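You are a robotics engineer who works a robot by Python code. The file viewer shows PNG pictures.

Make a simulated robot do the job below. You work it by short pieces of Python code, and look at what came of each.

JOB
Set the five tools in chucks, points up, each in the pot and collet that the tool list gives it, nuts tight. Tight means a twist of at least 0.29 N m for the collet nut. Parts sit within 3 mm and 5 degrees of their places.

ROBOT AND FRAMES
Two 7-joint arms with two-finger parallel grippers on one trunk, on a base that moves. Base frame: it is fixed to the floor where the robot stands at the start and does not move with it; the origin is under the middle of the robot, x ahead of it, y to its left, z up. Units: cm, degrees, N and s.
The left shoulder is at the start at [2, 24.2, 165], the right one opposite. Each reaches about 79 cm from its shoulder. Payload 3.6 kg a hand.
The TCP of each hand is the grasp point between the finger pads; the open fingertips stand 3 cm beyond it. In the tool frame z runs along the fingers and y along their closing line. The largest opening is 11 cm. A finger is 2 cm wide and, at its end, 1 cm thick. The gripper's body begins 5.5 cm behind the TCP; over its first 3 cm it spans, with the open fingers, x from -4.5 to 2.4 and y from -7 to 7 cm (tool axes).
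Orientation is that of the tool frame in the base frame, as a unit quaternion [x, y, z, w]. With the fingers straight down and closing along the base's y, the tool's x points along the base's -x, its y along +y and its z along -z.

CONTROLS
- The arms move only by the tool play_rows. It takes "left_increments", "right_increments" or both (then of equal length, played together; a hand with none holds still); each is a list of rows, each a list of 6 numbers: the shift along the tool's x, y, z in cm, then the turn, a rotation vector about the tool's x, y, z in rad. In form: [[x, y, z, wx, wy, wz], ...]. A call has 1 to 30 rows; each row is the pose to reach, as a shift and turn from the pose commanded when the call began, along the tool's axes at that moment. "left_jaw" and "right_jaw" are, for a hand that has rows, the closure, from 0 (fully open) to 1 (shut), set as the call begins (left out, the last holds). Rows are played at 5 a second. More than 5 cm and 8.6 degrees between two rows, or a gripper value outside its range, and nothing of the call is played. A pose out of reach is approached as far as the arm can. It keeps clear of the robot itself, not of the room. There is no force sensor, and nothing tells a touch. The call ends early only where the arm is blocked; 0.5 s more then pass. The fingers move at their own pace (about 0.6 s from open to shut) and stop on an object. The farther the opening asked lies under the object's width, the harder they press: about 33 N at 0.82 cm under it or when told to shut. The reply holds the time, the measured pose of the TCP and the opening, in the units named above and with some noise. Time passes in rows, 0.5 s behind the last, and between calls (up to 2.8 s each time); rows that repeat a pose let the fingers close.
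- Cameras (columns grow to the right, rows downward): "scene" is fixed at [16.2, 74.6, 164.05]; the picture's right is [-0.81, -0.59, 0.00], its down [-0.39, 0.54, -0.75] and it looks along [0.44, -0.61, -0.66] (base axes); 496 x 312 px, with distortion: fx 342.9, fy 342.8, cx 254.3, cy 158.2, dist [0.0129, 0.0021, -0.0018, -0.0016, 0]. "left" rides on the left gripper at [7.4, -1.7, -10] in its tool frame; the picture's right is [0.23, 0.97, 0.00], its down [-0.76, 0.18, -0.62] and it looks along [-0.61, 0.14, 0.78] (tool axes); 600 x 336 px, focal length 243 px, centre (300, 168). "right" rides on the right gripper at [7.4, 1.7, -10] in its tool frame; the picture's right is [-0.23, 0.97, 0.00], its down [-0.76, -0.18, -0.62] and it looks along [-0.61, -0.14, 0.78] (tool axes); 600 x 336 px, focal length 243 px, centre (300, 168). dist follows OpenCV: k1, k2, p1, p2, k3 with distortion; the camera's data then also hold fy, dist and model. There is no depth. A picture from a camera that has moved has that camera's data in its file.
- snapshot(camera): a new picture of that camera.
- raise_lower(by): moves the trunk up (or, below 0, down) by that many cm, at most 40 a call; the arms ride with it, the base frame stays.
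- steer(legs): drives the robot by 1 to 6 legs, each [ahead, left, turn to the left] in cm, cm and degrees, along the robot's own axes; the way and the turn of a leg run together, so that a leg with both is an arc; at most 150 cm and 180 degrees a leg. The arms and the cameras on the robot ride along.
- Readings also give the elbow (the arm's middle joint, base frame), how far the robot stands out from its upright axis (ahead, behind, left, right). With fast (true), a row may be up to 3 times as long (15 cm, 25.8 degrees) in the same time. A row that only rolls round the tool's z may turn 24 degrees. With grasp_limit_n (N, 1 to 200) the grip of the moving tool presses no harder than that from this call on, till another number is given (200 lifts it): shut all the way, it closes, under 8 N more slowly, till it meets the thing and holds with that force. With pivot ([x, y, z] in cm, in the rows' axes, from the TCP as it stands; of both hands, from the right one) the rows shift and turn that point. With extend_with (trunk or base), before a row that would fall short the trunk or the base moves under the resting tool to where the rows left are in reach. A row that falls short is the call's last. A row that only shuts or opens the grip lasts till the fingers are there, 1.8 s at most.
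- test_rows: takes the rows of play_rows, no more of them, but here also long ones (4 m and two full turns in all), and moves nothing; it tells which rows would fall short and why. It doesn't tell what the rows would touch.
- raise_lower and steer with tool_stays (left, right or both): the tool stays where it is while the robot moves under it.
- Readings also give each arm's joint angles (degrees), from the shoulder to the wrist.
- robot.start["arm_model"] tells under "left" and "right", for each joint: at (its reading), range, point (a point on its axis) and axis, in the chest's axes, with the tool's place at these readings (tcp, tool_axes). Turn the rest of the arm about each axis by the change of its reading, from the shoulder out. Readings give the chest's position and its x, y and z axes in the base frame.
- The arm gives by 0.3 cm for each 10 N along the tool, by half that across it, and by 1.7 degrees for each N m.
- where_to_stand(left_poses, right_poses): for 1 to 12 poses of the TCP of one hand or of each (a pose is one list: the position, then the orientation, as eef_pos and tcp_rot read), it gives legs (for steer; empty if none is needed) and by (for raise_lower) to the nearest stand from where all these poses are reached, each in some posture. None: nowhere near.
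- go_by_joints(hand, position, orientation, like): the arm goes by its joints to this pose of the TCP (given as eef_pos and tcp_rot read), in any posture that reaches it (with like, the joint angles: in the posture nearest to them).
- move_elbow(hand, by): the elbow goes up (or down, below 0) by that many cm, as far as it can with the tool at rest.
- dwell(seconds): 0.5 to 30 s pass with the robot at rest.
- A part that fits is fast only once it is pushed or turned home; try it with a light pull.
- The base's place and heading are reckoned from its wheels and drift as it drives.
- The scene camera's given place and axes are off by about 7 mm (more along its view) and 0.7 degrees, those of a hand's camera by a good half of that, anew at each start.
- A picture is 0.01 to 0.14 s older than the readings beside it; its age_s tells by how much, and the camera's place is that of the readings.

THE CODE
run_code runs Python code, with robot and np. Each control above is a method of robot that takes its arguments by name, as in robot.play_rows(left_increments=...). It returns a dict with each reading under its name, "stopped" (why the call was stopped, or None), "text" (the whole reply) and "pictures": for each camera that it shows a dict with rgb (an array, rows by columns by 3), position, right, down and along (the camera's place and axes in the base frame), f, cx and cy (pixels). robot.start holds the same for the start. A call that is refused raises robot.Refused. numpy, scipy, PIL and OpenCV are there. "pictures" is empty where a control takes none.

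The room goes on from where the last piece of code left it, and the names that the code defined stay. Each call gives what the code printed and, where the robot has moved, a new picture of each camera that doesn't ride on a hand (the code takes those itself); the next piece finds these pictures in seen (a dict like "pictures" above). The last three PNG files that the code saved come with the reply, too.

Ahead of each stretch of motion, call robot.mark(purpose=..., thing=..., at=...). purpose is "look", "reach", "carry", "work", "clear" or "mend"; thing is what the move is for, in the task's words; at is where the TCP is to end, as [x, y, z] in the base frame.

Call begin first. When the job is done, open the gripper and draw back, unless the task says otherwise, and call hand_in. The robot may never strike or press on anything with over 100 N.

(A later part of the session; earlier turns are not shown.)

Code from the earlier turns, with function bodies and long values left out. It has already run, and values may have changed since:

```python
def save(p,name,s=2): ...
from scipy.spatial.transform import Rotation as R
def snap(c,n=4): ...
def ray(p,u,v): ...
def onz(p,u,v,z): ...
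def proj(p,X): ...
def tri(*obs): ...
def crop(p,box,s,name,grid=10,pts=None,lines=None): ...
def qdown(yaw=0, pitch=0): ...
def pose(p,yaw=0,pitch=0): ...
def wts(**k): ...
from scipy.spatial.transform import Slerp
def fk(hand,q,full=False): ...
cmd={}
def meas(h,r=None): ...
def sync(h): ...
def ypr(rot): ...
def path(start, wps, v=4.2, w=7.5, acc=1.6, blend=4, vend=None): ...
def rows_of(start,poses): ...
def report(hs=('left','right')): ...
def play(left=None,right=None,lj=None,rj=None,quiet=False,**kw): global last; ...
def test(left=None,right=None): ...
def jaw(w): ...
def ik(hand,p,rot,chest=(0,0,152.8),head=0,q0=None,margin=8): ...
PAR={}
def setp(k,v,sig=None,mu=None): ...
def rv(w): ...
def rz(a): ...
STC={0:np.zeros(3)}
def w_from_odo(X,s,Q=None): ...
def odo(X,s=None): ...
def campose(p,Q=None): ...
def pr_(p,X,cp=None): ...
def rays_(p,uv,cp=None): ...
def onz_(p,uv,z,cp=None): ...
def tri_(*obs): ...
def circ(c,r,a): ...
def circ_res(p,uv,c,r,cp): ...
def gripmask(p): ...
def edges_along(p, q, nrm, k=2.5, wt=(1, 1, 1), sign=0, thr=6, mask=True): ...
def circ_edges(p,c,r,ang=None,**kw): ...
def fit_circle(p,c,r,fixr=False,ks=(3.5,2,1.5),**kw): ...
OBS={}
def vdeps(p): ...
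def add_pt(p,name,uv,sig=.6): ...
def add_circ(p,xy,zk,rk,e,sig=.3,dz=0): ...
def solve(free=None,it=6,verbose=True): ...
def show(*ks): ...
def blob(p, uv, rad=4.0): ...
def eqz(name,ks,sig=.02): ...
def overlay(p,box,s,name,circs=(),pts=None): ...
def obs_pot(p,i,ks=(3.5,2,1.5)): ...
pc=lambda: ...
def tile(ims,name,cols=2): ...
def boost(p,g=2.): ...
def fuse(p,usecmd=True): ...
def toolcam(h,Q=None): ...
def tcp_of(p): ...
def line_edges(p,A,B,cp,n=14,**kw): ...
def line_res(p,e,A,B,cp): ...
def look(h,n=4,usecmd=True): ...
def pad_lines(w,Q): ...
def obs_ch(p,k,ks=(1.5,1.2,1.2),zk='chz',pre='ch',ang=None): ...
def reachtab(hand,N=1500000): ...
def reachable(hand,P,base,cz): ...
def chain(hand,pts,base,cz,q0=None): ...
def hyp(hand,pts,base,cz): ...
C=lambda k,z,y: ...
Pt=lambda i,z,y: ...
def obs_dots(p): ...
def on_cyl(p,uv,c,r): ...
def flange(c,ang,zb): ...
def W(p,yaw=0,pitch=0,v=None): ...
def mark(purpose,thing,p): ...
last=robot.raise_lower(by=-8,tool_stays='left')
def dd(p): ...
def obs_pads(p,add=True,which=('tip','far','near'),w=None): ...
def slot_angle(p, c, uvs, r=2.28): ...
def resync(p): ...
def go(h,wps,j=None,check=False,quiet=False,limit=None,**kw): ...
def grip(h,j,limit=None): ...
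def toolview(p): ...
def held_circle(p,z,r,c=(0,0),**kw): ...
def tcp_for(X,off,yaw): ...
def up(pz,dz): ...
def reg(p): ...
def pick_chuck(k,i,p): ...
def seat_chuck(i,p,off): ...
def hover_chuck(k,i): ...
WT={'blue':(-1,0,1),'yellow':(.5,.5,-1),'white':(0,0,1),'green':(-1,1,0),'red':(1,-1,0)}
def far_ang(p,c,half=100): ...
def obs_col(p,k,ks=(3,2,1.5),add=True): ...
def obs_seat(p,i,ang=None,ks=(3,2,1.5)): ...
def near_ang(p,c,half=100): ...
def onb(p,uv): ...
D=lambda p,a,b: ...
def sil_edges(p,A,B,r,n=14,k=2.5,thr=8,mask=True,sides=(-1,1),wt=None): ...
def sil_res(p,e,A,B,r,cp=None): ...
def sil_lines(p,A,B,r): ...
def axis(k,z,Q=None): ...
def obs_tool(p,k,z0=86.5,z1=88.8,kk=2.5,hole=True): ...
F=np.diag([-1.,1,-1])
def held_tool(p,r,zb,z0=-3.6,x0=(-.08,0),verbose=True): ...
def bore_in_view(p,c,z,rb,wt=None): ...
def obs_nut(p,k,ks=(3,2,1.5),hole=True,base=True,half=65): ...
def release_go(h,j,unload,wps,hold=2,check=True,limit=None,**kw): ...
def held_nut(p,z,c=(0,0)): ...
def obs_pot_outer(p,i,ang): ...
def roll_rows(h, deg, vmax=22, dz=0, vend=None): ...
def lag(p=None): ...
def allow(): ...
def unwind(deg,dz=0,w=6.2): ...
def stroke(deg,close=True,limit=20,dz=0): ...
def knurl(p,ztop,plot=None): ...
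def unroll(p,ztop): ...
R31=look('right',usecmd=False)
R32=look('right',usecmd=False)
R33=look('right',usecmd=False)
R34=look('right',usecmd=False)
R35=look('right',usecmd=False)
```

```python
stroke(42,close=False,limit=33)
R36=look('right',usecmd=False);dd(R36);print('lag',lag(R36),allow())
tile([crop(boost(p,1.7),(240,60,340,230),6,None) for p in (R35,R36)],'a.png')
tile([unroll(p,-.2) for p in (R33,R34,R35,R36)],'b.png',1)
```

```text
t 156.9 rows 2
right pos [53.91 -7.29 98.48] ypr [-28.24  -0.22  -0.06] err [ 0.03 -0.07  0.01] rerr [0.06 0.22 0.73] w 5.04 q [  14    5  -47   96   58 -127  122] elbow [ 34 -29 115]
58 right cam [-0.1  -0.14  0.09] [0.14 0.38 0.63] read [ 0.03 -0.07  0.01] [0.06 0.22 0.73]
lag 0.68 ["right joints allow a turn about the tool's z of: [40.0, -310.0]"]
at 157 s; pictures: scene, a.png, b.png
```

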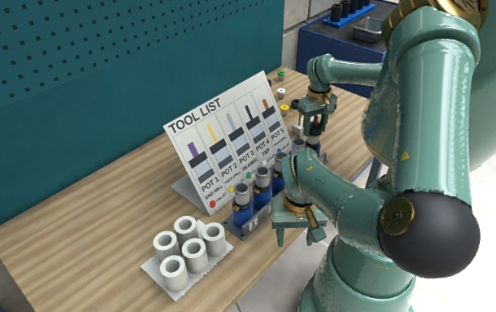

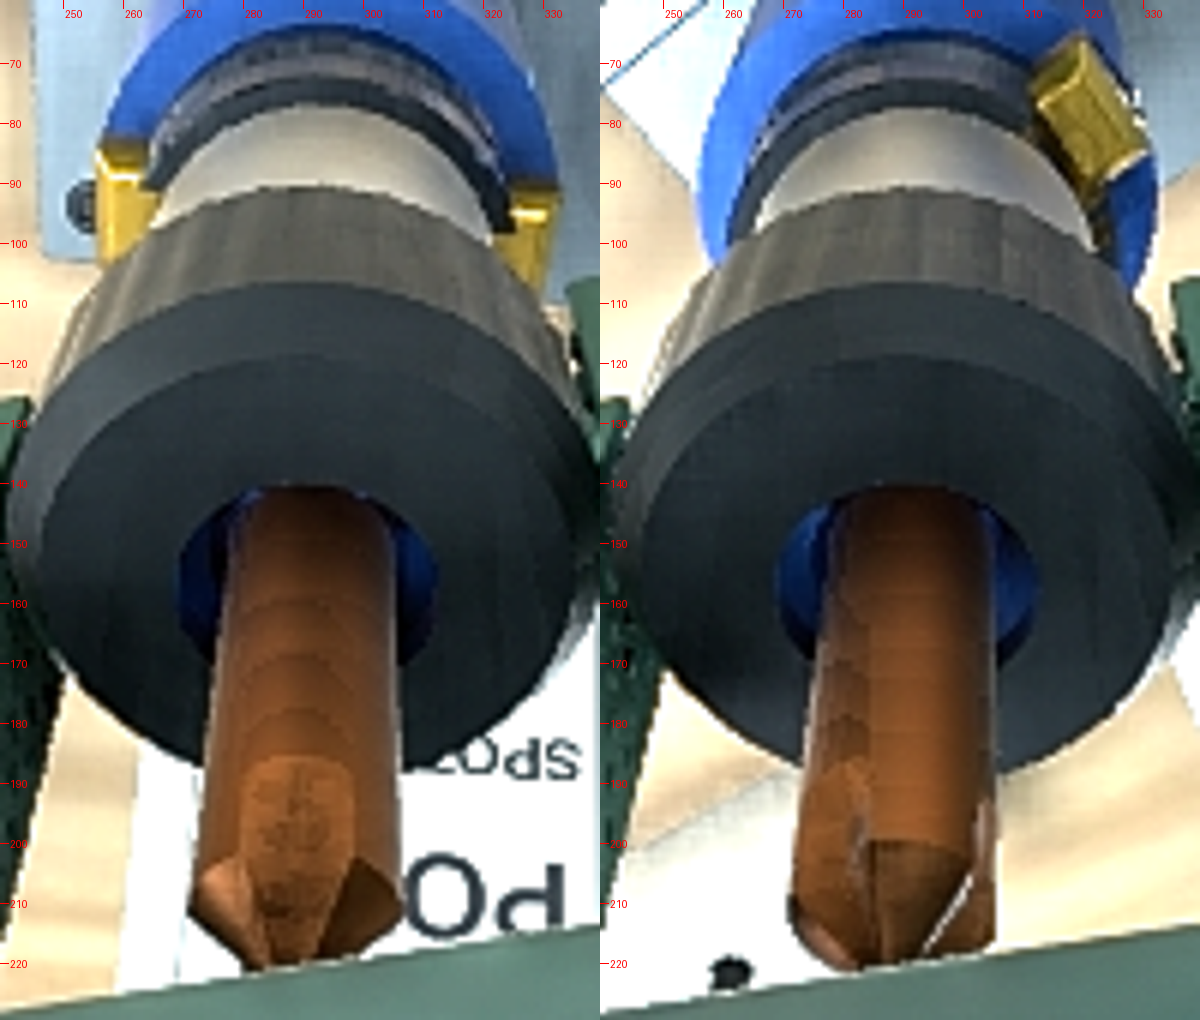

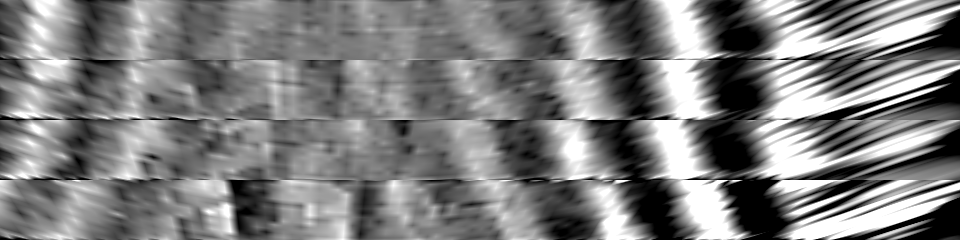

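```python
play(right=roll_rows('right',30,vmax=11),rj=1,grasp_limit_n=200)
R37=look('right',usecmd=False);dd(R37);print('lag',lag(R37),allow())
tile([unroll(p,-.2) for p in (R34,R35,R36,R37)],'b.png',1)
for p in (R33,R34,R35,R36,R37):
    Ns,Z,a,r=knurl(p,-.2);print(p['id'],round(np.degrees(np.angle(Z[18]))/30,2),round(abs(Z[18]),4))
```

```text
t 158.0 rows 4
right pos [53.88 -7.27 98.49] ypr [-58.05  -0.1   -0.06] err [ 0.   -0.05  0.02] rerr [0.06 0.1  0.91] w 4.97 q [   9    0  -40   97   52 -129  146] elbow [ 32 -26 114]
59 right cam [-0.2  -0.13  0.15] [0.07 0.08 0.84] read [ 0.   -0.05  0.02] [0.06 0.1  0.91]
lag 0.88 ["right joints allow a turn about the tool's z of: [10.0, -340.0]"]
55 -2.85 0.0075
56 -3.87 0.0074
57 -4.61 0.0039
58 0.44 0.0027
59 -4.79 0.0038
at 158 s; pictures: scene, b.png
```

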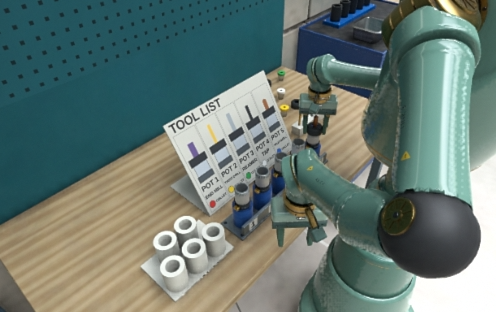

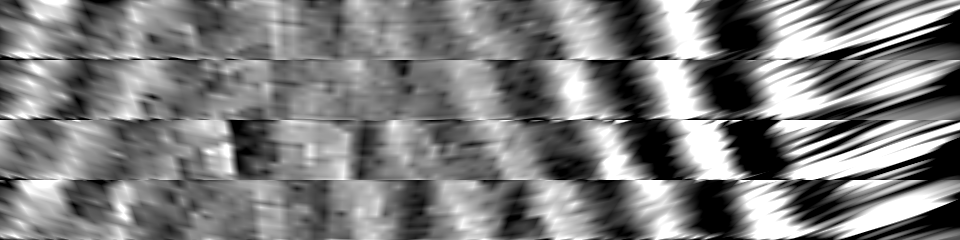

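```python
mark('clear','collet nut on pot 5',up(cmd['right'],10)[0])
grip('right',jaw(6.2))
R38=look('right',usecmd=False);dd(R38);print('lag after opening',lag(R38))
S4=snap('scene');S4['hand']='scene';S4['id']=-5;reg(S4);save(S4,'a.png',3)
```

```text
t 158.8 rows 1
right pos [54.   -7.11 98.41] ypr [-58.98  -0.1   -0.06] err [ 0.12  0.11 -0.06] rerr [ 0.06  0.1  -0.01] w 6.16 q [   9    0  -40   96   51 -129  146] elbow [ 32 -26 114]
60 right cam [-0.23 -0.06  0.17] [ 0.05  0.16 -0.19] read [ 0.12  0.11 -0.06] [ 0.06  0.1  -0.01]
lag after opening -0.1
at 159 s; pictures: scene, a.png
```

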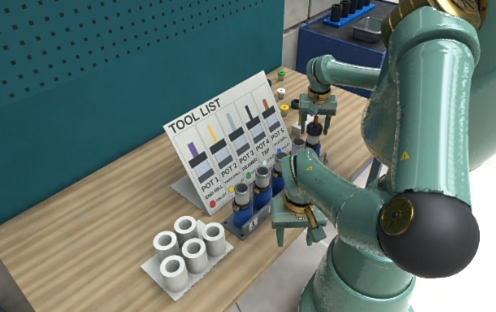

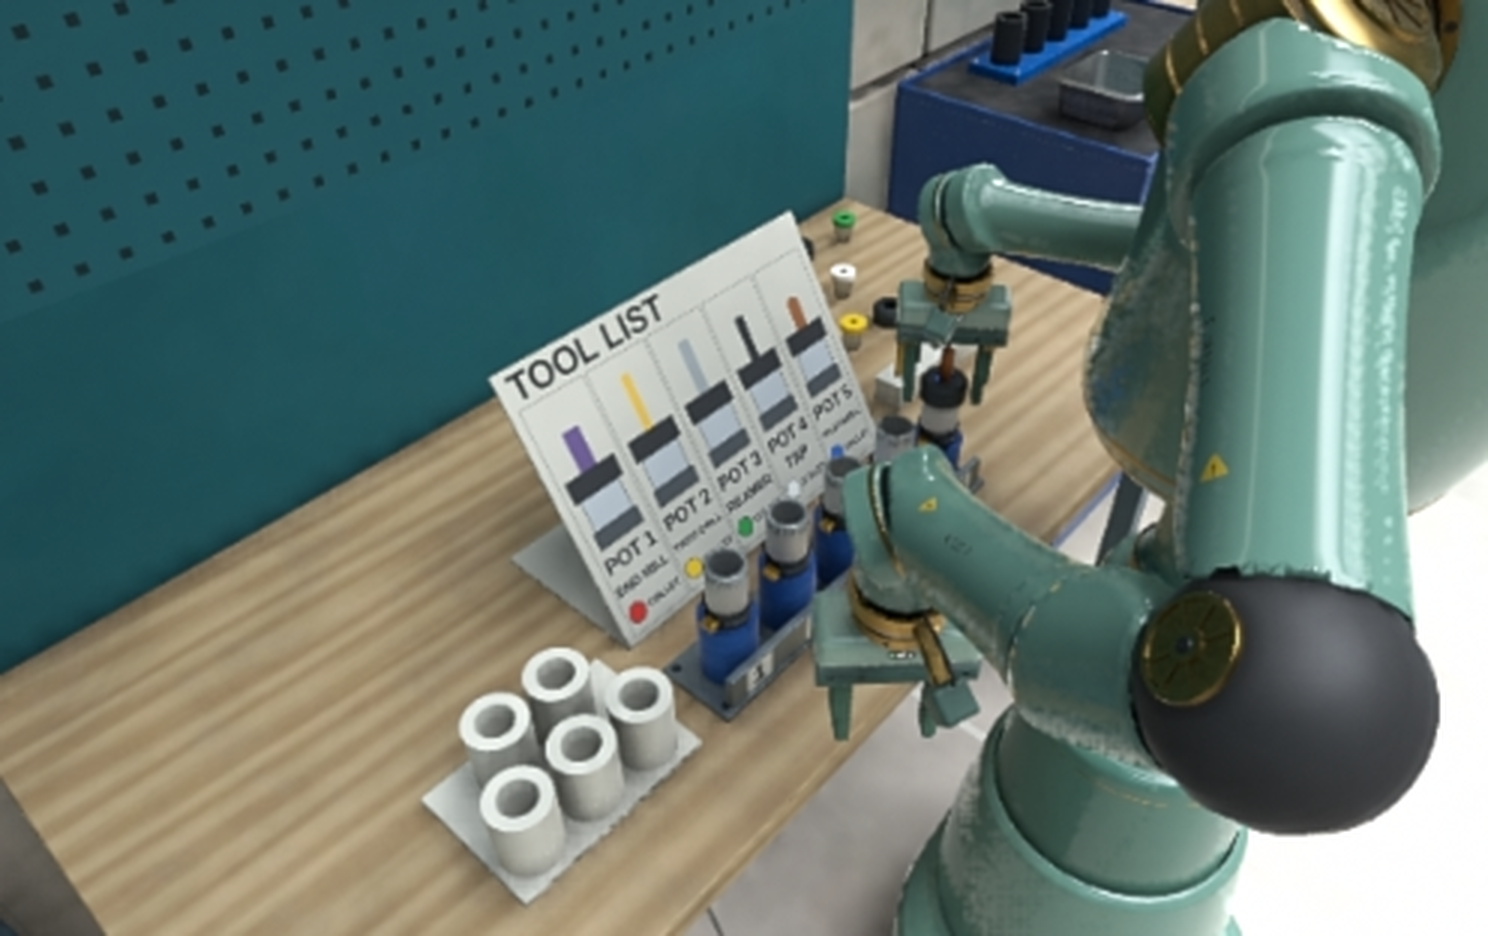

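```python
ax=np.array([23.75,-3.85])
for uv in [(1145,200),(1120,270),(1095,330),(1085,375),(1090,420),(1115,465),(1160,497),(1410,512),(1450,493),(1487,468),(1240,830),(1000,720),(950,800),(900,900)]:
    o,d=rays_(S4,(uv[0]/3-.5,uv[1]/3-.5));d=d[0]; t=-((o[:2]-ax)@d[:2])/(d[:2]@d[:2]); X=o+t*d; print(uv,'r',np.linalg.norm(X[:2]-ax).round(1),'dz',round(X[2]-144.6,1))
def shoulder(b,cz): return np.r_[np.array(b[:2])+(rz(b[2])@[2,-24.2,0])[:2],cz]
tg={'green':(*PAR['cgreen'],87.6),'B':(*PAR['nB'],85.5),'E':(*PAR['nE'],85.5),'red':(*PAR['cred'],87.6),'white':(*PAR['cwhite'],87.6),'A':(*PAR['nA'],85.5),'D':(*PAR['nD'],85.5),'drill':(*PAR['tb_drill'],94.5),'reamer':(*PAR['tb_reamer'],94.5),'p1':(*PAR['pot1'],99),'p2':(*PAR['pot2'],99),'p3':(*PAR['pot3'],99),'p4':(*PAR['pot4'],99)}
for b in [(23.3,-8,35),(22.5,-16,45),(22.3,-20,50),(22.3,-20,40),(23.6,-4,75),(23.6,-4,85),(23.3,-8,75)]:
    S=shoulder(b,0);print(b,S[:2],{k:round(float(np.linalg.norm(np.array(v[:2])-S[:2])),1) for k,v in tg.items()})
q=np.array([0,0,0,2,0,0,0.]);print('max shoulder-wrist',[round(float(np.linalg.norm(np.diff(fk('right',[0,0,0,a,0,0,0],True)[2][[1,5]],axis=0))),1) for a in (2,10,20,30,40,50,60,120,130,140)])
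```

```text
(1145, 200) r 13.1 dz -17.8
(1120, 270) r 13.6 dz -24.0
(1095, 330) r 14.3 dz -29.8
(1085, 375) r 14.2 dz -34.5
(1090, 420) r 12.8 dz -39.3
(1115, 465) r 9.7 dz -44.0
(1160, 497) r 5.0 dz -46.6
(1410, 512) r 13.3 dz -38.0
(1450, 493) r 15.0 dz -34.7
(1487, 468) r 16.2 dz -31.3
(1240, 830) r 14.4 dz -85.7
(1000, 720) r 14.0 dz -86.0
(950, 800) r 17.7 dz -105.0
(900, 900) r 21.8 dz -133.7
(23.3, -8, 35) [ 38.82 -26.68] {'green': 60.6, 'B': 60.6, 'E': 52.3, 'red': 63.1, 'white': 48.0, 'A': 38.8, 'D': 35.0, 'drill': 28.4, 'reamer': 28.2, 'p1': 56.7, 'p2': 48.4, 'p3': 40.2, 'p4': 32.2}
(22.5, -16, 45) [ 41.03 -31.7 ] {'green': 56.7, 'B': 57.3, 'E': 51.0, 'red': 63.5, 'white': 45.0, 'A': 35.8, 'D': 30.6, 'drill': 27.9, 'reamer': 24.6, 'p1': 60.9, 'p2': 52.4, 'p3': 44.1, 'p4': 35.8}
(22.3, -20, 50) [ 42.12 -34.02] {'green': 54.9, 'B': 55.9, 'E': 50.5, 'red': 63.7, 'white': 43.7, 'A': 34.5, 'D': 28.6, 'drill': 28.0, 'reamer': 23.2, 'p1': 62.8, 'p2': 54.4, 'p3': 45.9, 'p4': 37.6}
(22.3, -20, 40) [ 39.39 -37.25] {'green': 56.7, 'B': 58.2, 'E': 54.1, 'red': 67.7, 'white': 46.3, 'A': 37.3, 'D': 30.1, 'drill': 32.0, 'reamer': 25.7, 'p1': 66.6, 'p2': 58.2, 'p3': 49.8, 'p4': 41.6}
(23.6, -4, 75) [47.49 -8.33] {'green': 63.1, 'B': 60.2, 'E': 44.8, 'red': 49.4, 'white': 47.6, 'A': 39.7, 'D': 42.6, 'drill': 22.4, 'reamer': 33.6, 'p1': 36.6, 'p2': 28.2, 'p3': 19.9, 'p4': 12.1}
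(23.6, -4, 85) [47.88 -4.12] {'green': 65.7, 'B': 62.3, 'E': 45.7, 'red': 48.5, 'white': 50.0, 'A': 42.4, 'D': 46.1, 'drill': 24.6, 'reamer': 37.0, 'p1': 32.4, 'p2': 24.1, 'p3': 16.0, 'p4': 8.8}
(23.3, -8, 75) [ 47.19 -12.33] {'green': 60.8, 'B': 58.3, 'E': 44.2, 'red': 50.5, 'white': 45.6, 'A': 37.3, 'D': 39.3, 'drill': 20.8, 'reamer': 30.4, 'p1': 40.6, 'p2': 32.1, 'p3': 23.7, 'p4': 15.6}
max shoulder-wrist [60.1, 60.3, 60.1, 59.5, 58.4, 56.9, 54.9, 35.1, 30.7, 26.1]
at 159 s; pictures: none, as the robot has not moved
```

```python
def dense(pts,step=9):
    out=[pts[0]]
    for (p,r) in pts[1:]:
        p0,r0=out[-1];n=int(max(np.linalg.norm(np.array(p)-p0)/step,np.degrees((r0.inv()*r).magnitude())/80))+1
        sl=Slerp([0,1],R.concatenate([r0,r]))
        for i in range(1,n+1): out.append((np.array(p0)+(np.array(p)-p0)*i/n,sl(i/n)))
    return out
Q=lambda xy,z,y=0,l=0:(np.array([xy[0],xy[1],z],float),qdown(y,l))
st=Q((58,-16),110,-20)
for b,cz in(((22.8,-12,40),131),((23.1,-9,35),131),((22.8,-12,40),128)):
    print(b,cz)
    print(' green');hyp('right',dense([st,Q(PAR['cgreen'],95,-20,22),Q(PAR['cgreen'],87.5,-20,22),Q((75,-35),106,10,22),Q(PAR['pot3'],105,60,22),Q(PAR['pot3'],100,60,22)],14),b,cz)
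    print(' tools');hyp('right',dense([st,Q(PAR['tb_reamer'],103,-5),Q(PAR['tb_reamer'],94.2,-5),Q(PAR['tb_reamer'],100,-5),Q((58,-15),110,10),Q(PAR['pot3'],112,30),Q(PAR['pot3'],104,30),Q(PAR['tb_tap'],104,-5),Q(PAR['tb_tap'],93,-5),Q(PAR['tb_tap'],100,-5),Q(PAR['pot4'],111,30),Q(PAR['pot4'],103,30)],16),b,cz)
    print(' nutB');hyp('right',dense([st,Q(PAR['nB'],92,-12,22),Q(PAR['nB'],85.5,-12,22),Q((75,-35),106,10,22),Q(PAR['pot2'],109,70,22),Q(PAR['pot2'],99.5,70,22)],14),b,cz)
    print(' nutD');hyp('right',dense([st,Q(PAR['nD'],100,60),Q(PAR['nD'],85.5,100),Q(PAR['nD'],100,130),Q(PAR['pot4'],108,250),Q(PAR['pot4'],99.5,290),Q(PAR['pot4'],99.3,140),Q(PAR['pot4'],99.3,-10)],14),b,cz)
```

```text
(22.8, -12, 40) 131
 green
right hand would fall short: row 1, 2, 3 (row 1: the arm would meet the robot's body; short by 25.4 cm and 1.0 degrees; another posture of the arm reaches the last pose; with extend_with the robot looks for a place from which the rows are in reach)
 tools
right hand would fall short: row 1, 2, 3, 6, 7, 8 (row 1: the arm would meet the robot's body; short by 25.4 cm and 1.0 degrees; another posture of the arm reaches the last pose; with extend_with the robot looks for a place from which the rows are in reach)
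 nutB
right hand would fall short: row 1, 2, 3 (row 1: the arm would meet the robot's body; short by 25.4 cm and 1.0 degrees; another posture of the arm reaches the last pose; with extend_with the robot looks for a place from which the rows are in reach)
 nutD
right hand would fall short: row 1, 2, 3, 10, 11, 12, 13, 14, 15, 16, 17 (row 1: the arm would meet the robot's body; short by 25.4 cm and 1.0 degrees; another posture of the arm reaches the last pose; with extend_with the robot looks for a place from which the rows are in reach)
(23.1, -9, 35) 131
 green
right hand would fall short: row 1, 2, 3 (row 1: the arm would meet the robot's body; short by 25.3 cm and 3.0 degrees; another posture of the arm reaches the last pose; with extend_with the robot looks for a place from which the rows are in reach)
 tools
right hand would fall short: row 1, 2, 3, 4, 7, 8 (row 1: the arm would meet the robot's body; short by 25.3 cm and 3.0 degrees; another posture of the arm reaches the last pose; with extend_with the robot looks for a place from which the rows are in reach)
 nutB
right hand would fall short: row 1, 2, 3 (row 1: the arm would meet the robot's body; short by 25.3 cm and 3.0 degrees; another posture of the arm reaches the last pose; with extend_with the robot looks for a place from which the rows are in reach)
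 nutD
right hand would fall short: row 1, 2, 3, 4, 9, 10, 11, 12, 13, 14, 15, 16, 17 (row 1: the arm would meet the robot's body; short by 25.3 cm and 3.0 degrees; another posture of the arm reaches the last pose; with extend_with the robot looks for a place from which the rows are in reach)
(22.8, -12, 40) 128
 green
right hand would fall short: row 1, 2, 3, 11, 12 (row 1: the arm would meet the robot's body; short by 28.4 cm and 1.0 degrees; another posture of the arm reaches the last pose; with extend_with the robot looks for a place from which the rows are in reach)
 tools
right hand would fall short: row 1, 2, 3, 6, 7, 8 (row 1: the arm would meet the robot's body; short by 28.4 cm and 1.0 degrees; another posture of the arm reaches the last pose; with extend_with the robot looks for a place from which the rows are in reach)
 nutB
right hand would fall short: row 1, 2, 3, 13, 14, 15 (row 1: the arm would meet the robot's body; short by 28.4 cm and 1.0 degrees; another posture of the arm reaches the last pose; with extend_with the robot looks for a place from which the rows are in reach)
 nutD
right hand would fall short: row 1, 2, 3, 4, 10, 11, 12, 13, 14, 15, 16, 17 (row 1: the arm would meet the robot's body; short by 28.4 cm and 1.0 degrees; another posture of the arm reaches the last pose; with extend_with the robot looks for a place from which the rows are in reach)
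at 159 s; pictures: scene
```

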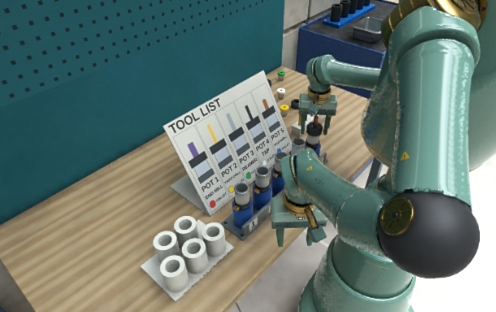

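```python
def hyp(hand,pts,base,cz,pre=None,step=13):
    c=np.array(last['chest position']);out=[]
    Rh=R.from_euler('z',base[2],degrees=True)
    for p,r in pts: out.append((Rh.inv().apply(np.array(p,float)-[base[0],base[1],cz])+c,Rh.inv()*r))
    pre=pre if pre is not None else [(cmd[hand][0]+[3,-8,6],qdown(-30)),(c+[38,-35,-38],qdown(-30))]
    idx=[];full=list(pre)
    for i,x in enumerate(out):
        d=dense([full[-1],x],step)[1:];full+=d;idx+=[i]*len(d)
    idx=[-1]*len(pre)+idx
    if len(full)>30: print('too long',len(full));return
    try:
        t=robot.test_rows(**{hand+'_increments':rows_of(cmd[hand],full)})['text']
        if 'every row' in t: print('   ok');return
        import re
        rows=[int(x) for x in re.search(r'row ([\d, ]+) \(',t).group(1).split(',')];print('   short at waypoints',sorted({idx[r-1] for r in rows}),t[t.index('('):][:90])
    except robot.Refused as e: print('refused',e)
b=(22.8,-12,40)
for cz in (131,136,141,144.6):
    print(b,cz)
    if cz<137:
        print(' green');hyp('right',[Q(PAR['cgreen'],95,-20,24),Q(PAR['cgreen'],87.5,-20,24),Q((75,-35),100,10,24),Q((64,-5),106,30,24),Q(PAR['pot3'],105,60,24),Q(PAR['pot3'],100,60,24)],b,cz)
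        print(' nutB');hyp('right',[Q(PAR['nB'],92,-12,24),Q(PAR['nB'],85.5,-12,24),Q((75,-35),100,10,24),Q((64,-5),108,30,24),Q(PAR['pot2'],109,70,24),Q(PAR['pot2'],99.5,70,24)],b,cz)
    print(' white');hyp('right',[Q(PAR['cwhite'],95,-5),Q(PAR['cwhite'],87.5,-5),Q((75,-30),103,10),Q((63,-5),106,30),Q(PAR['pot4'],105,40),Q(PAR['pot4'],100,40)],b,cz)
    print(' tools');hyp('right',[Q(PAR['tb_reamer'],101,-5),Q(PAR['tb_reamer'],94.2,-5),Q(PAR['tb_reamer'],100,-5),Q((61,-15),107,10),Q((61,5),112,30),Q(PAR['pot3'],112,30),Q(PAR['pot3'],104,30),Q(PAR['tb_tap'],104,-5),Q(PAR['tb_tap'],93,-5),Q(PAR['tb_tap'],100,-5),Q((61,-5),111,30),Q(PAR['pot4'],111,30),Q(PAR['pot4'],103,30)],b,cz)
    print(' nutD');hyp('right',[Q(PAR['nD'],100,60),Q(PAR['nD'],85.5,120),Q(PAR['nD'],100,150),Q((62,-10),108,240),Q(PAR['pot4'],108,270),Q(PAR['pot4'],99.5,290),Q(PAR['pot4'],99.3,140),Q(PAR['pot4'],99.3,-10)],b,cz)
    print(' pot2');hyp('right',[Q((62,-10),108,100),Q((60,10),108,220),Q(PAR['pot2'],108,290),Q(PAR['pot2'],99.5,310),Q(PAR['pot2'],99.3,160),Q(PAR['pot2'],99.3,10)],b,cz)
```

```text
(22.8, -12, 40) 131
 green
   ok
 nutB
   ok
 white
   ok
 tools
   ok
 nutD
   short at waypoints [3, 4, 5, 6, 7] (row 10: joint 2, 5, 7 at its end (1 is at the shoulder); short by 0.5 cm and 12.0 degrees
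 pot2
   short at waypoints [1, 2, 4] (row 6: joint 3, 7 at its end (1 is at the shoulder); short by 2.5 cm and 77.0 degrees; an
(22.8, -12, 40) 136
 green
   ok
 nutB
   short at waypoints [1] (row 6: the arm is stretched; short by 1.2 cm and 0.0 degrees; another posture of the arm 
 white
   ok
 tools
   ok
 nutD
   short at waypoints [3, 4, 5, 6, 7] (row 10: joint 5, 7 at its end (1 is at the shoulder); short by 0.5 cm and 9.0 degrees; an
 pot2
   short at waypoints [1, 2, 4] (row 6: joint 3, 7 at its end (1 is at the shoulder); short by 2.6 cm and 82.0 degrees; an
(22.8, -12, 40) 141
 white
   ok
 tools
   ok
 nutD
   short at waypoints [3, 4, 5, 6, 7] (row 10: joint 6, 7 at its end (1 is at the shoulder); short by 2.8 cm and 74.0 degrees; a
 pot2
   short at waypoints [1, 2, 4] (row 6: joint 3, 7 at its end (1 is at the shoulder); short by 2.7 cm and 86.0 degrees; an
(22.8, -12, 40) 144.6
 white
   ok
 tools
   ok
 nutD
   short at waypoints [3, 4, 5, 6] (row 10: the arm would meet the robot's body; short by 1.9 cm and 51.0 degrees; another po
 pot2
   short at waypoints [1, 2, 4] (row 6: joint 3, 7 at its end (1 is at the shoulder); short by 2.7 cm and 87.0 degrees; an
at 159 s; pictures: scene
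```

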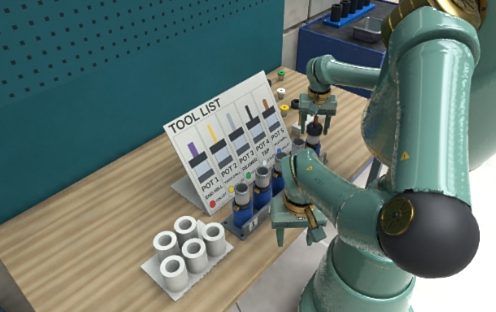

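```python
def rows_test(start,poses):
    rows=np.array(rows_of(start,poses));prev=np.zeros(3)
    for r in rows:
        w=r[3:];a=np.linalg.norm(w)
        if a>1e-6:
            c=[w/a*(a+2*np.pi*k) for k in(-2,-1,0,1)];r[3:]=min(c,key=lambda x:np.linalg.norm(x-prev))
        prev=r[3:].copy()
    return rows.tolist()
def hyp(hand,pts,base,cz,pre=None,step=13):
    import re
    c=np.array(last['chest position']);out=[]
    Rh=R.from_euler('z',base[2],degrees=True)
    for p,r in pts: out.append((Rh.inv().apply(np.array(p,float)-[base[0],base[1],cz])+c,Rh.inv()*r))
    pre=pre if pre is not None else [(cmd[hand][0]+[3,-8,6],qdown(-30)),(c+[38,-35,-38],qdown(-30))]
    idx=[];full=list(pre)
    for i,x in enumerate(out):
        d=dense([full[-1],x],step)[1:];full+=d;idx+=[i]*len(d)
    idx=[-1]*len(pre)+idx
    if len(full)>30: print('too long',len(full));return
    try:
        t=robot.test_rows(**{hand+'_increments':rows_test(cmd[hand],full)})['text']
        if 'every row' in t: print('   ok');return
        rows=[int(x) for x in re.search(r'row ([\d, ]+) \(',t).group(1).split(',')];print('   short at waypoints',sorted({idx[r-1] for r in rows}),t[t.index('('):][:90])
    except robot.Refused as e: print('refused',e)
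for cz in (131,):
    print(' nutD');hyp('right',[Q(PAR['nD'],100,60),Q(PAR['nD'],85.5,120),Q(PAR['nD'],100,150),Q((62,-10),108,240),Q(PAR['pot4'],108,270),Q(PAR['pot4'],99.5,290),Q(PAR['pot4'],99.3,140),Q(PAR['pot4'],99.3,-10)],b,cz)
    print(' pot2');hyp('right',[Q((62,-10),108,100),Q((60,10),108,220),Q(PAR['pot2'],108,270),Q(PAR['pot2'],99.5,290),Q(PAR['pot2'],99.3,140),Q(PAR['pot2'],99.3,-10)],b,cz)
    print(' pot3');hyp('right',[Q((62,-10),108,100),Q((60,10),108,220),Q(PAR['pot3'],108,270),Q(PAR['pot3'],99.5,290),Q(PAR['pot3'],99.3,140),Q(PAR['pot3'],99.3,-10)],b,cz)
bC=(23.4,-7,78)
for cz in (131,135,138):
    print('C',cz)
    print(' red');hyp('right',[Q((88,-20),105,0),Q(PAR['cred'],105,0),Q(PAR['cred'],87.5,0),Q(PAR['cred'],117,0),Q((70,12),118,40),Q(PAR['pot1'],112,80),Q(PAR['pot1'],100,80)],bC,cz)
    print(' mill');hyp('right',[Q(PAR['tb_mill'],101,-5),Q(PAR['tb_mill'],92.5,-5),Q(PAR['tb_mill'],99,-5),Q((64,-15),108,10),Q((63,15),111,50),Q(PAR['pot1'],111,80),Q(PAR['pot1'],102,80)],bC,cz)
    print(' nutE');hyp('right',[Q(PAR['nE'],95,60),Q(PAR['nE'],85.5,100),Q((75,-22),103,130),Q((63,0),109,220),Q(PAR['pot1'],108,290),Q(PAR['pot1'],99.5,310),Q(PAR['pot1'],99.3,160),Q(PAR['pot1'],99.3,10)],bC,cz)
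```

```text
nutD
   ok
 pot2
   ok
 pot3
   ok
C 131
 red
   ok
 mill
   short at waypoints [0, 3, 4, 5, 6] (row 5: joint 4 at its end (1 is at the shoulder); short by 6.8 cm and 7.0 degrees; anothe
 nutE
   short at waypoints [3, 4, 5] (row 10: joint 4 at its end (1 is at the shoulder); short by 2.7 cm and 10.0 degrees; anot
C 135
 red
   ok
 mill
   short at waypoints [3, 4, 5, 6] (row 11: joint 4 at its end (1 is at the shoulder); short by 8.4 cm and 7.0 degrees; anoth
 nutE
   short at waypoints [3, 4] (row 10: joint 4 at its end (1 is at the shoulder); short by 0.5 cm and 1.0 degrees; anoth
C 138
 red
   ok
 mill
   short at waypoints [3, 4, 5, 6] (row 11: joint 4 at its end (1 is at the shoulder); short by 6.2 cm and 5.0 degrees; anoth
 nutE
   short at waypoints [3, 4] (row 11: joint 4 at its end (1 is at the shoulder); short by 10.8 cm and 38.0 degrees; ano
at 159 s; pictures: scene
```

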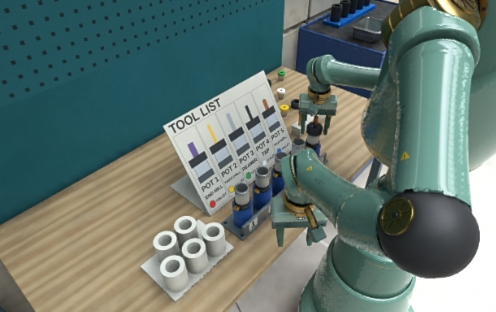

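```python
t=W([74,-31,104],-25);mark('reach','white collet',W([*PAR['cwhite'],87.6])[0])
go('right',[up(cmd['right'],9)+(3,),t],blend=2.4,check=True,j=None)
R39=look('right',usecmd=False);dd(R39)
last=robot.steer(legs=[[-3.7,-7.45,40]],tool_stays='right');print(last['text'])
STAND=2;STC[2]=np.array([23,-12,0]);setp('s2',PAR['s1'],[1.5,1.5,1.5])
R40=look('right',usecmd=False)
save(R39,'a.png');save(R40,'b.png')
```

```text
Traceback (most recent call last):
  File "code88", line 3, in <module>
    go('right',[up(cmd['right'],9)+(3,),t],blend=2.4,check=True,j=None)
    ~~^^^^^^^^^^^^^^^^^^^^^^^^^^^^^^^^^^^^^^^^^^^^^^^^^^^^^^^^^^^^^^^^^
  File "code26", line 10, in go
    if 'every row' not in t: raise RuntimeError(t)
                             ^^^^^^^^^^^^^^^^^^^^^
RuntimeError: right hand would fall short: row 4 (row 4: joint 6, 7 at its end (1 is at the shoulder); short by 0.4 cm and 0.0 degrees; another posture of the arm reaches the last pose; with extend_with the robot looks for a place from which the rows are in reach)
at 159 s; pictures: scene
```

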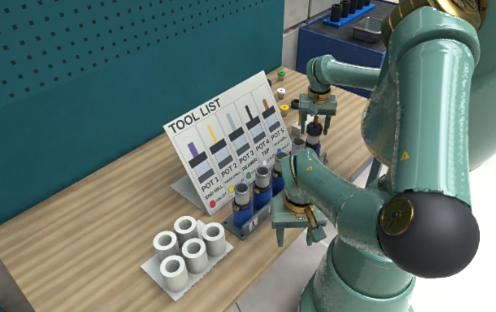

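```python
def check_rows(h,pp):
    x=pp if len(pp)<=30 else [pp[i] for i in np.linspace(0,len(pp)-1,30).round().astype(int)]
    t=robot.test_rows(**{h+'_increments':rows_test(cmd[h],x)})['text']
    if 'every row' not in t: raise RuntimeError(t)
def go(h,wps,j=None,check=True,quiet=False,limit=None,pre=(),**kw):
    pp=list(pre)+path(pre[-1] if pre else cmd[h],wps,**kw)
    if check: check_rows(h,pp)
    a={h:pp,h[0]+'j':j,'quiet':quiet}
    if limit: a['grasp_limit_n']=limit
    r=play(**a)
    if r['stopped']: raise RuntimeError('stopped')
    return r
t=W([74,-31,104],-20)
go('right',[(cmd['right'][0]+[0,0,9],qdown(-35),3),t],blend=2.4)
R39=look('right',usecmd=False);dd(R39)
last=robot.steer(legs=[[-3.7,-7.45,40]],tool_stays='right');print(last['text'])
STAND=2;STC[2]=np.array([23,-12,0]);setp('s2',PAR['s1'],[1.5,1.5,1.5])
R40=look('right',usecmd=False)
save(R39,'a.png');save(R40,'b.png')
```

```text
t 162.9 rows 15
right pos [ 73.87 -31.1  103.77] ypr [-19.92  -0.02   0.11] err [-0.   -0.06 -0.23] rerr [ 0.11 -0.02  0.05] w 6.16 q [  44   28  -45   68   81 -108   78] elbow [ 47 -41 125]
61 right cam [-0.12 -0.3  -0.25] [ 0.1  -0.07 -0.04] read [-0.   -0.06 -0.23] [ 0.11 -0.02  0.05]
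t: 169.3
left_eef_pos: [7.22, 25.04, 101.11]
left_tcp_rot: [0.086, 0.996, 0.001, 0.002]
left_width: 5.37
left_joint angles: [-57.3, 60.9, 6.1, 131.4, 58.7, -76.2, 7.6]
left_elbow: [-17.92, 21.58, 134.42]
right_eef_pos: [74.0, -30.64, 103.76]
right_tcp_rot: [0.169, 0.986, 0.001, -0.001]
right_width: 6.16
right_joint angles: [-12.0, 80.9, -22.5, 106.4, 88.5, -70.0, 102.1]
right_elbow: [60.78, -51.01, 138.39]
trunk travel left (down, up): [-56.0, 20.3]
robot x, y, heading: [22.23, -11.66, 40.5]
stands out: [33.2, 30.8, 59.4, 61.3]
chest position: [22.46, -11.67, 144.63]
chest axes: [[0.7607, 0.649, -0.0127], [-0.6491, 0.7607, -0.0001], [0.0096, 0.0083, 0.9999]]
at 169 s; pictures: scene, a.png, b.png
```

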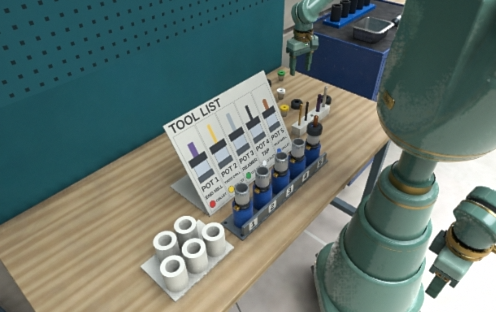

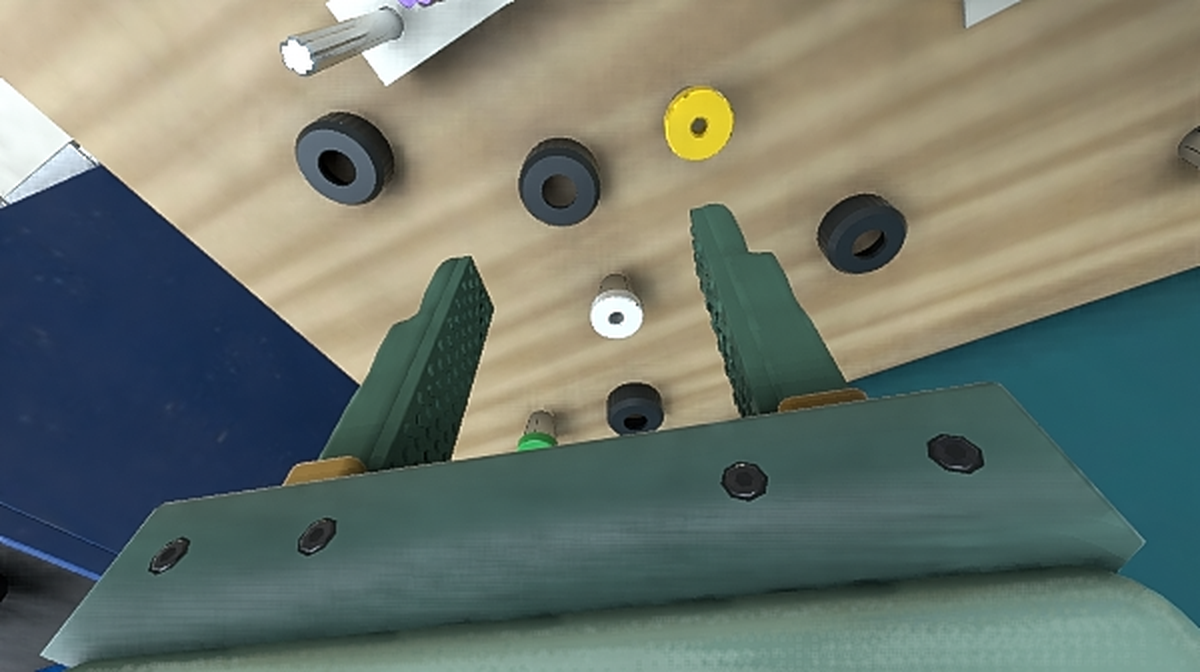

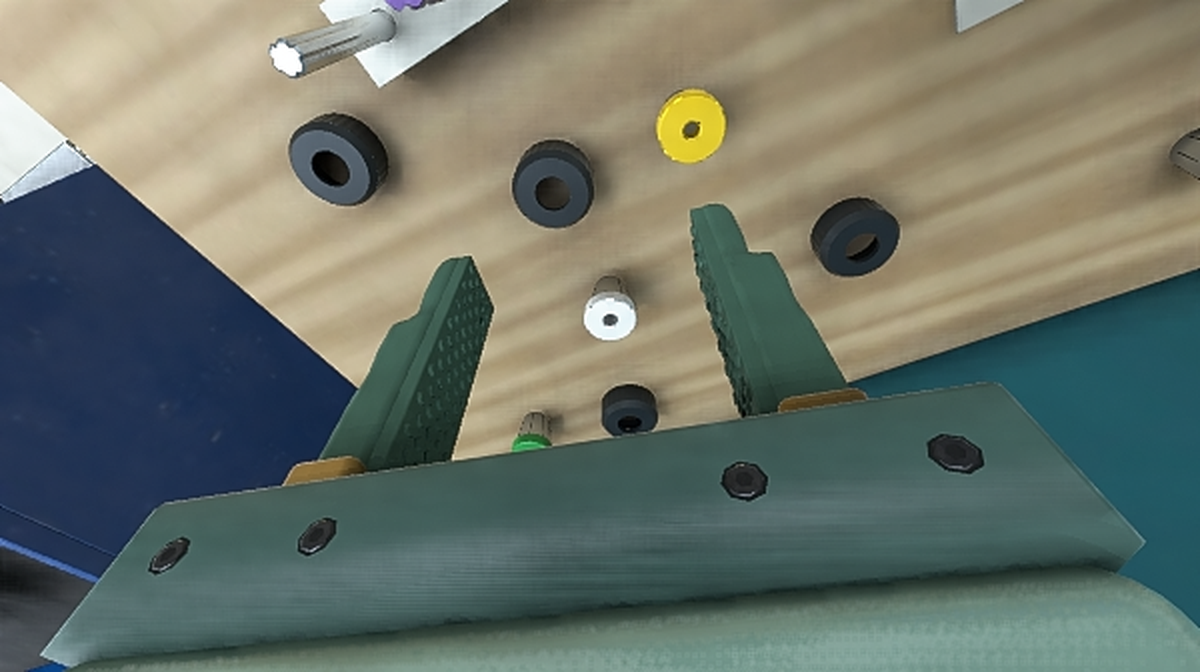

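```python
for p in (R39,R40):
    for it in range(2):
        for k in('yellow','white'): obs_col(p,k,ks=(4,2,1.5) if it==0 else (2,1.5))
        for k in 'ADE': obs_nut(p,k,ks=(4,2,1.5) if it==0 else (2,1.5))
        solve(['s2','v%d'%p['id']],verbose=False)
solve();show('s2','s1','cwhite','cyellow','nA','nD','nE')
mark('reach','white collet',W([*PAR['cwhite'],87.6])[0])
last=robot.raise_lower(by=-13.6,tool_stays='right');print(last['text'])
R41=look('right',usecmd=False)
for k in('yellow','white'): obs_col(R41,k)
for k in 'ADE': obs_nut(R41,k)
solve();show('s2','v%d'%R41['id'])
```

```text
61 yellow [ 77.26 -26.49  86.2 ] 1.781 41 0.16
61 white [ 85.7  -36.78  86.2 ] 1.788 41 0.15
61 A hole [ 76.68 -35.31  84.56] 1.085 47 0.16 | 61 A base [ 76.7  -35.31  82.08] 2.507 32 0.14
61 D hole [ 68.38 -45.48  84.56] 1.07 48 0.1 | 61 D base [ 68.37 -45.52  82.08] 2.519 33 0.12
61 E base [ 90.7  -20.24  82.08] 2.488 33 0.14
61 yellow [ 77.23 -26.44  86.2 ] 1.785 41 0.17
61 white [ 85.7  -36.74  86.2 ] 1.792 41 0.15
61 A hole [ 76.66 -35.27  84.56] 1.087 46 0.17 | 61 A base [ 76.67 -35.28  82.08] 2.512 32 0.14
61 D hole [ 68.34 -45.47  84.56] 1.073 48 0.1 | 61 D base [ 68.33 -45.51  82.08] 2.525 33 0.12
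61 E hole [ 90.54 -20.22  84.56] 0.983 44 0.42 | 61 E base [ 90.69 -20.16  82.08] 2.492 33 0.15
62 yellow [ 77.29 -26.29  86.2 ] 1.759 39 0.21
62 white [ 85.73 -36.56  86.2 ] 1.8 41 0.15
62 A hole [ 76.72 -35.13  84.56] 1.082 47 0.15 | 62 A base [ 76.73 -35.13  82.08] 2.507 30 0.15
62 D hole [ 68.46 -45.33  84.56] 1.067 48 0.12 | 62 D base [ 68.45 -45.36  82.08] 2.511 33 0.18
62 E hole [ 90.64 -20.    84.56] 1.032 43 0.44 | 62 E base [ 90.72 -20.    82.08] 2.504 33 0.14
62 yellow [ 77.25 -26.42  86.2 ] 1.765 39 0.21
62 white [ 85.68 -36.74  86.2 ] 1.803 40 0.13
62 A hole [ 76.66 -35.29  84.56] 1.084 47 0.15 | 62 A base [ 76.64 -35.27  82.08] 2.489 30 0.14
62 D hole [ 68.35 -45.47  84.56] 1.069 48 0.12 | 62 D base [ 68.34 -45.5   82.08] 2.511 33 0.17
62 E hole [ 90.64 -20.17  84.56] 1.029 44 0.46 | 62 E base [ 90.73 -20.16  82.08] 2.513 33 0.15
rms 0.3 worst [(1.1, (1, 'blockd')), (1.1, (61, 'nE', 'nrh')), (0.9, (35, 'sil', 'spot')), (0.7, (-2, 'blutop')), (0.7, (34, 'sil', 'spot'))]
  s2 [0.144, 0.095, -0.214] +- [0.093, 0.119, 0.092]
  s1 [0.143, 0.071, -0.03] +- [0.042, 0.044, 0.037]
  cwhite [85.712, -36.752] +- [0.066, 0.05]
  cyellow [77.244, -26.432] +- [0.056, 0.046]
  nA [76.647, -35.282] +- [0.059, 0.046]
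  nD [68.336, -45.479] +- [0.062, 0.048]
  nE [90.68, -20.172] +- [0.065, 0.056]
t: 171.9
left_eef_pos: [7.26, 25.12, 87.39]
left_tcp_rot: [0.086, 0.996, 0.001, 0.002]
left_width: 5.37
left_joint angles: [-63.3, 71.9, 5.2, 132.7, 51.3, -65.1, 16.4]
left_elbow: [-15.09, 26.76, 125.03]
right_eef_pos: [74.04, -30.62, 103.78]
right_tcp_rot: [0.168, 0.986, 0.001, -0.001]
right_width: 6.16
right_joint angles: [-1.4, 117.0, -34.6, 122.5, 109.6, -50.5, 95.3]
right_elbow: [62.35, -47.09, 143.7]
trunk travel left (down, up): [-42.4, 33.9]
robot x, y, heading: [22.22, -11.66, 40.5]
stands out: [33.3, 30.8, 61.5, 59.7]
chest position: [23.94, -10.64, 131.25]
chest axes: [[0.7595, 0.6478, -0.0593], [-0.649, 0.7608, 0.0], [0.0451, 0.0384, 0.9982]]
63 yellow [ 77.21 -26.46  86.2 ] 1.785 40 0.17
63 white [ 85.69 -36.77  86.2 ] 1.782 41 0.15
63 A hole [ 76.66 -35.3   84.54] 1.09 48 0.15 | 63 A base [ 76.67 -35.32  82.09] 2.532 33 0.12
63 D hole [ 68.33 -45.51  84.54] 1.072 48 0.11 | 63 D base [ 68.33 -45.53  82.09] 2.521 33 0.13
63 E hole [ 90.63 -20.19  84.54] 1.058 44 0.3 | 63 E base [ 90.66 -20.18  82.09] 2.507 33 0.13
rms 0.3 worst [(1.1, (1, 'blockd')), (1.1, (61, 'nE', 'nrh')), (0.9, (35, 'sil', 'spot')), (0.7, (-2, 'blutop')), (0.7, (34, 'sil', 'spot'))]
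  s2 [0.158, 0.134, -0.242] +- [0.075, 0.095, 0.076]
  v63 [0.007, -0.004, -0.017, 0.005, 0.011, 0.012] +- [0.053, 0.053, 0.049, 0.052, 0.052, 0.031]
at 172 s; pictures: scene
```

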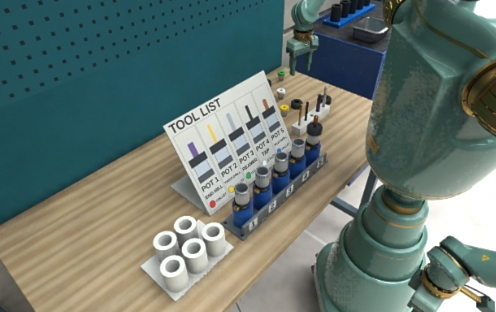

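```python
OBS.pop((61,'nE','nrh'),None);OBS.pop((62,'nE','nrh'),None);OBS.pop((63,'nE','nrh'),None)
def freeze(key):
    # the thing is about to be moved: keep its old sightings as landmarks, but stop using it
    GONE.add(key)
GONE={'cblue','nC','tb_spot'}
def vis(p,X,r):
    uv=pr_(p,circ(X,r,np.arange(0,360,45)));o,M=campose(p)
    if (np.array(X)-o)@M[:,2]<5 or uv.min()<3 or uv[:,0].max()>596 or uv[:,1].max()>230: return False
    if 'mask' not in p: p['mask']=gripmask(p)
    return p['mask'][uv[:,1].round().astype(int),uv[:,0].round().astype(int)].mean()<.3
import io,contextlib
def obs_table(p,skip=()):
    n0=set(OBS)
    with contextlib.redirect_stdout(io.StringIO()):
        for k in WT:
            if 'c'+k not in GONE and k not in skip and vis(p,[*PAR['c'+k],86.2],2): obs_col(p,k)
        for k in 'ABDE':
            if 'n'+k not in GONE and k not in skip and vis(p,[*PAR['n'+k],84],2.6): obs_nut(p,k)
    return prune(p,n0)
def prune(p,n0):
    new=[k for k in OBS if k not in n0 and k[0]==p['id']]
    for it in range(3):
        if not new: break
        solve(['v%d'%p['id']],verbose=False)
        r={k:float(np.sqrt(np.mean(OBS[k][1](PAR)**2))) for k in new};w=max(r,key=r.get)
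        if r[w]>.9 and len(new)>1: OBS.pop(w);new.remove(w)
        else: break
    print('view',p['id'],{k[1]:round(float(np.sqrt(np.mean(OBS[k][1](PAR)**2))),2) for k in new},'corr',PAR['v%d'%p['id']])
    return new
def rel(p,X):
    P,Rm=tcp_of(p);return F@Rm.inv().apply(np.array(X,float)-P)
def pick_collet(k,yaw,via=(),thing=None):
    c=PAR['c'+k];mark('reach',k+' collet',W([*c,87.5])[0])
    go('right',list(via)+[W([*c,97],yaw),W([*c,91.8],yaw,v=2)],j=jaw(5.2),blend=3,limit=200)
    p=look('right',usecmd=False);dd(p);obs_table(p);resync(p)
    assert (p['id'],'c'+k,'colr') in OBS
    go('right',[W([*c,87.5],yaw,v=1.5)])
    q=look('right',usecmd=False)
    f=held_circle(q,-1.3,1.778,wt=None,ks=(4,2,1.5),mask=False,ang=np.r_[-55:56:4],fixr=True);print('collet in hand frame',f[0],f[3])
    crop(q,(220,70,370,200),5,'a.png',pts=f[2])
    assert abs(f[0][1])<.25 and abs(f[0][0])<.35
    grip('right',jaw(3.1),limit=7.5);GONE.add('c'+k)
    assert 3.3<last['right_width']<3.7
resync(R41)
pick_collet('white',-5)
R42=look('right',usecmd=False);crop(R42,(220,70,370,200),5,'b.png')
```

```text
t 174.2 rows 9
right pos [ 85.56 -36.65  91.63] ypr [-5.04 -0.22 -0.24] err [-0.1  -0.03 -0.17] rerr [-0.22  0.24 -0.29] w 5.18 q [  1  77 -20  80 102 -78  62] elbow [ 63 -49 123]
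64 right cam [-0.09 -0.12 -0.2 ] [-0.15  0.15 -0.22] read [-0.1  -0.03 -0.17] [-0.22  0.24 -0.29]
view 64 {'cwhite': 0.45, 'nE': 0.29} corr [-0.02  0.01  0.09  0.02  0.03  0.07]
t 175.4 rows 4
right pos [ 85.72 -36.57  87.46] ypr [-4.47 -0.01  0.23] err [ 0.06  0.05 -0.04] rerr [ 0.23 -0.01  0.29] w 5.18 q [  4  69 -22  73  96 -77  57] elbow [ 62 -48 119]
collet in hand frame [-0.12 -0.01 -1.3 ] 0.308132409488399
t 177.5 rows 1
right pos [ 85.77 -36.55  87.51] ypr [-4.7  -0.13  0.34] err [0.11 0.07 0.01] rerr [0.35 0.1  0.06] w 3.58 q [  4  70 -22  73  97 -77  58] elbow [ 62 -48 119]
at 178 s; pictures: scene, a.png, b.png
```

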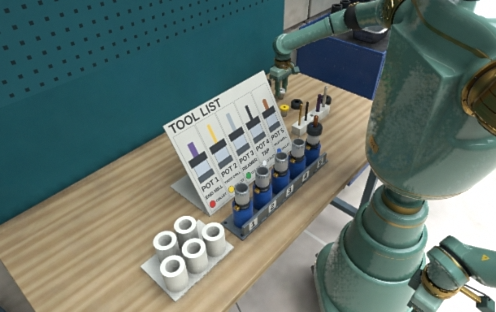

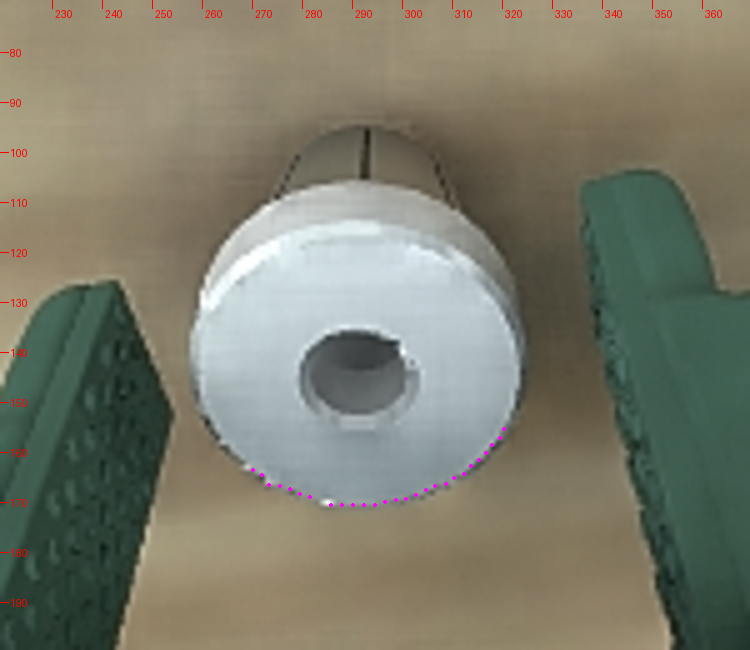

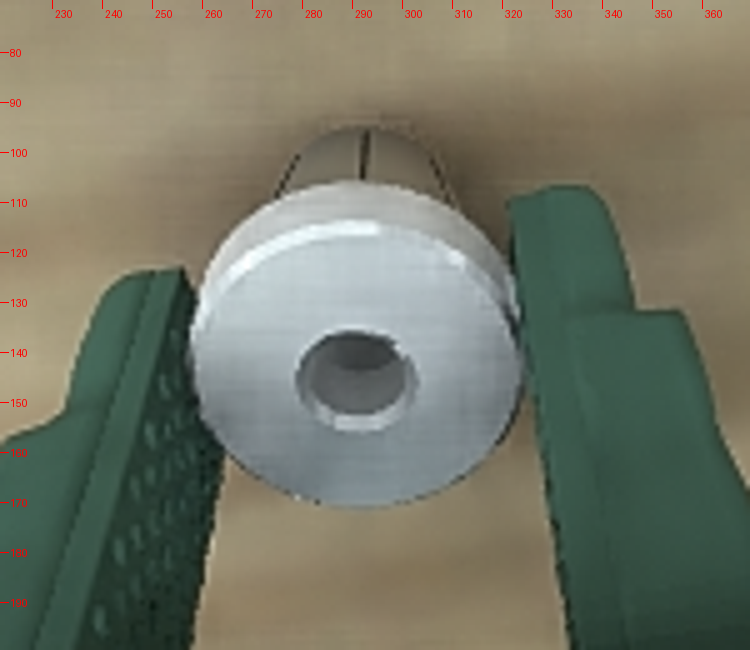

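```python
FILLED={5}
def obs_row(p,target=None):
    n0=set(OBS)
    with contextlib.redirect_stdout(io.StringIO()):
        obs_dots(p)
        for i in range(1,6):
            if i in FILLED: continue
            if i==target: obs_seat(p,i,ang=near_ang(p,PAR['s_%d'%i],80))
            elif vis(p,[*PAR['s_%d'%i],96.8],2): obs_seat(p,i)
    return prune(p,n0)
def carry_collet(k,i,yaw0,yaw,via,lean=0,dz=0):
    c=PAR['c'+k];s=PAR['s_%d'%i];mark('carry',k+' collet',W([*s,100])[0])
    go('right',[up(cmd['right'],8)+(2.5,)]+via+[W([*s,106+dz],yaw,lean),W([*s,103.6+dz],yaw,lean,v=1.5)],blend=[3.5]+[5]*len(via)+[1.2])
    p=look('right',usecmd=False);dd(p);obs_row(p,i);save(p,'a.png');return p
R43=carry_collet('white',4,-5,30,[W([72,-28,104.5],10),W([62.5,-8,106],25)])
solve();show('s2')
hc=held_circle(R43,-1.3,1.778,wt=None,ks=(3,2,1.5),mask=False,ang=np.r_[-55:56:4],fixr=True);print(hc[0],hc[1],hc[3],'seat rel',rel(R43,[*PAR['s_4'],96.83]))
overlay(R43,(220,50,370,200),6,'b.png',[([*PAR['s_4'],96.83],1.62)],hc[2])
```

```text
t 183.0 rows 20
right pos [ 54.43   1.28 103.77] ypr [30.02  0.06  0.22] err [-0.07 -0.07  0.17] rerr [ 0.22  0.06 -0.22] w 3.58 q [  64   34  -75  125  114 -127  142] elbow [ 69 -23 118]
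67 right cam [-0.04 -0.05  0.4 ] [ 0.11 -0.02 -0.17] read [-0.07 -0.07  0.17] [ 0.22  0.06 -0.22]
view 67 {'dred': 0.34, 'dyel': 0.47, 's_1': 0.33, 's_2': 0.55, 's_3': 0.3, 's_4': 0.29} corr [-0.02  0.01  0.11 -0.   -0.05  0.  ]
rms 0.3 worst [(1.1, (1, 'blockd')), (0.9, (35, 'sil', 'spot')), (0.7, (-2, 'blutop')), (0.7, (34, 'sil', 'spot')), (0.6, (3, 'blutop'))]
  s2 [0.147, 0.06, -0.166] +- [0.058, 0.07, 0.057]
[-0.07  0.   -1.3 ] 1.7780050796010687 0.22149191545084806 seat rel [ 0.09  0.05 -7.05]
at 183 s; pictures: scene, a.png, b.png
```

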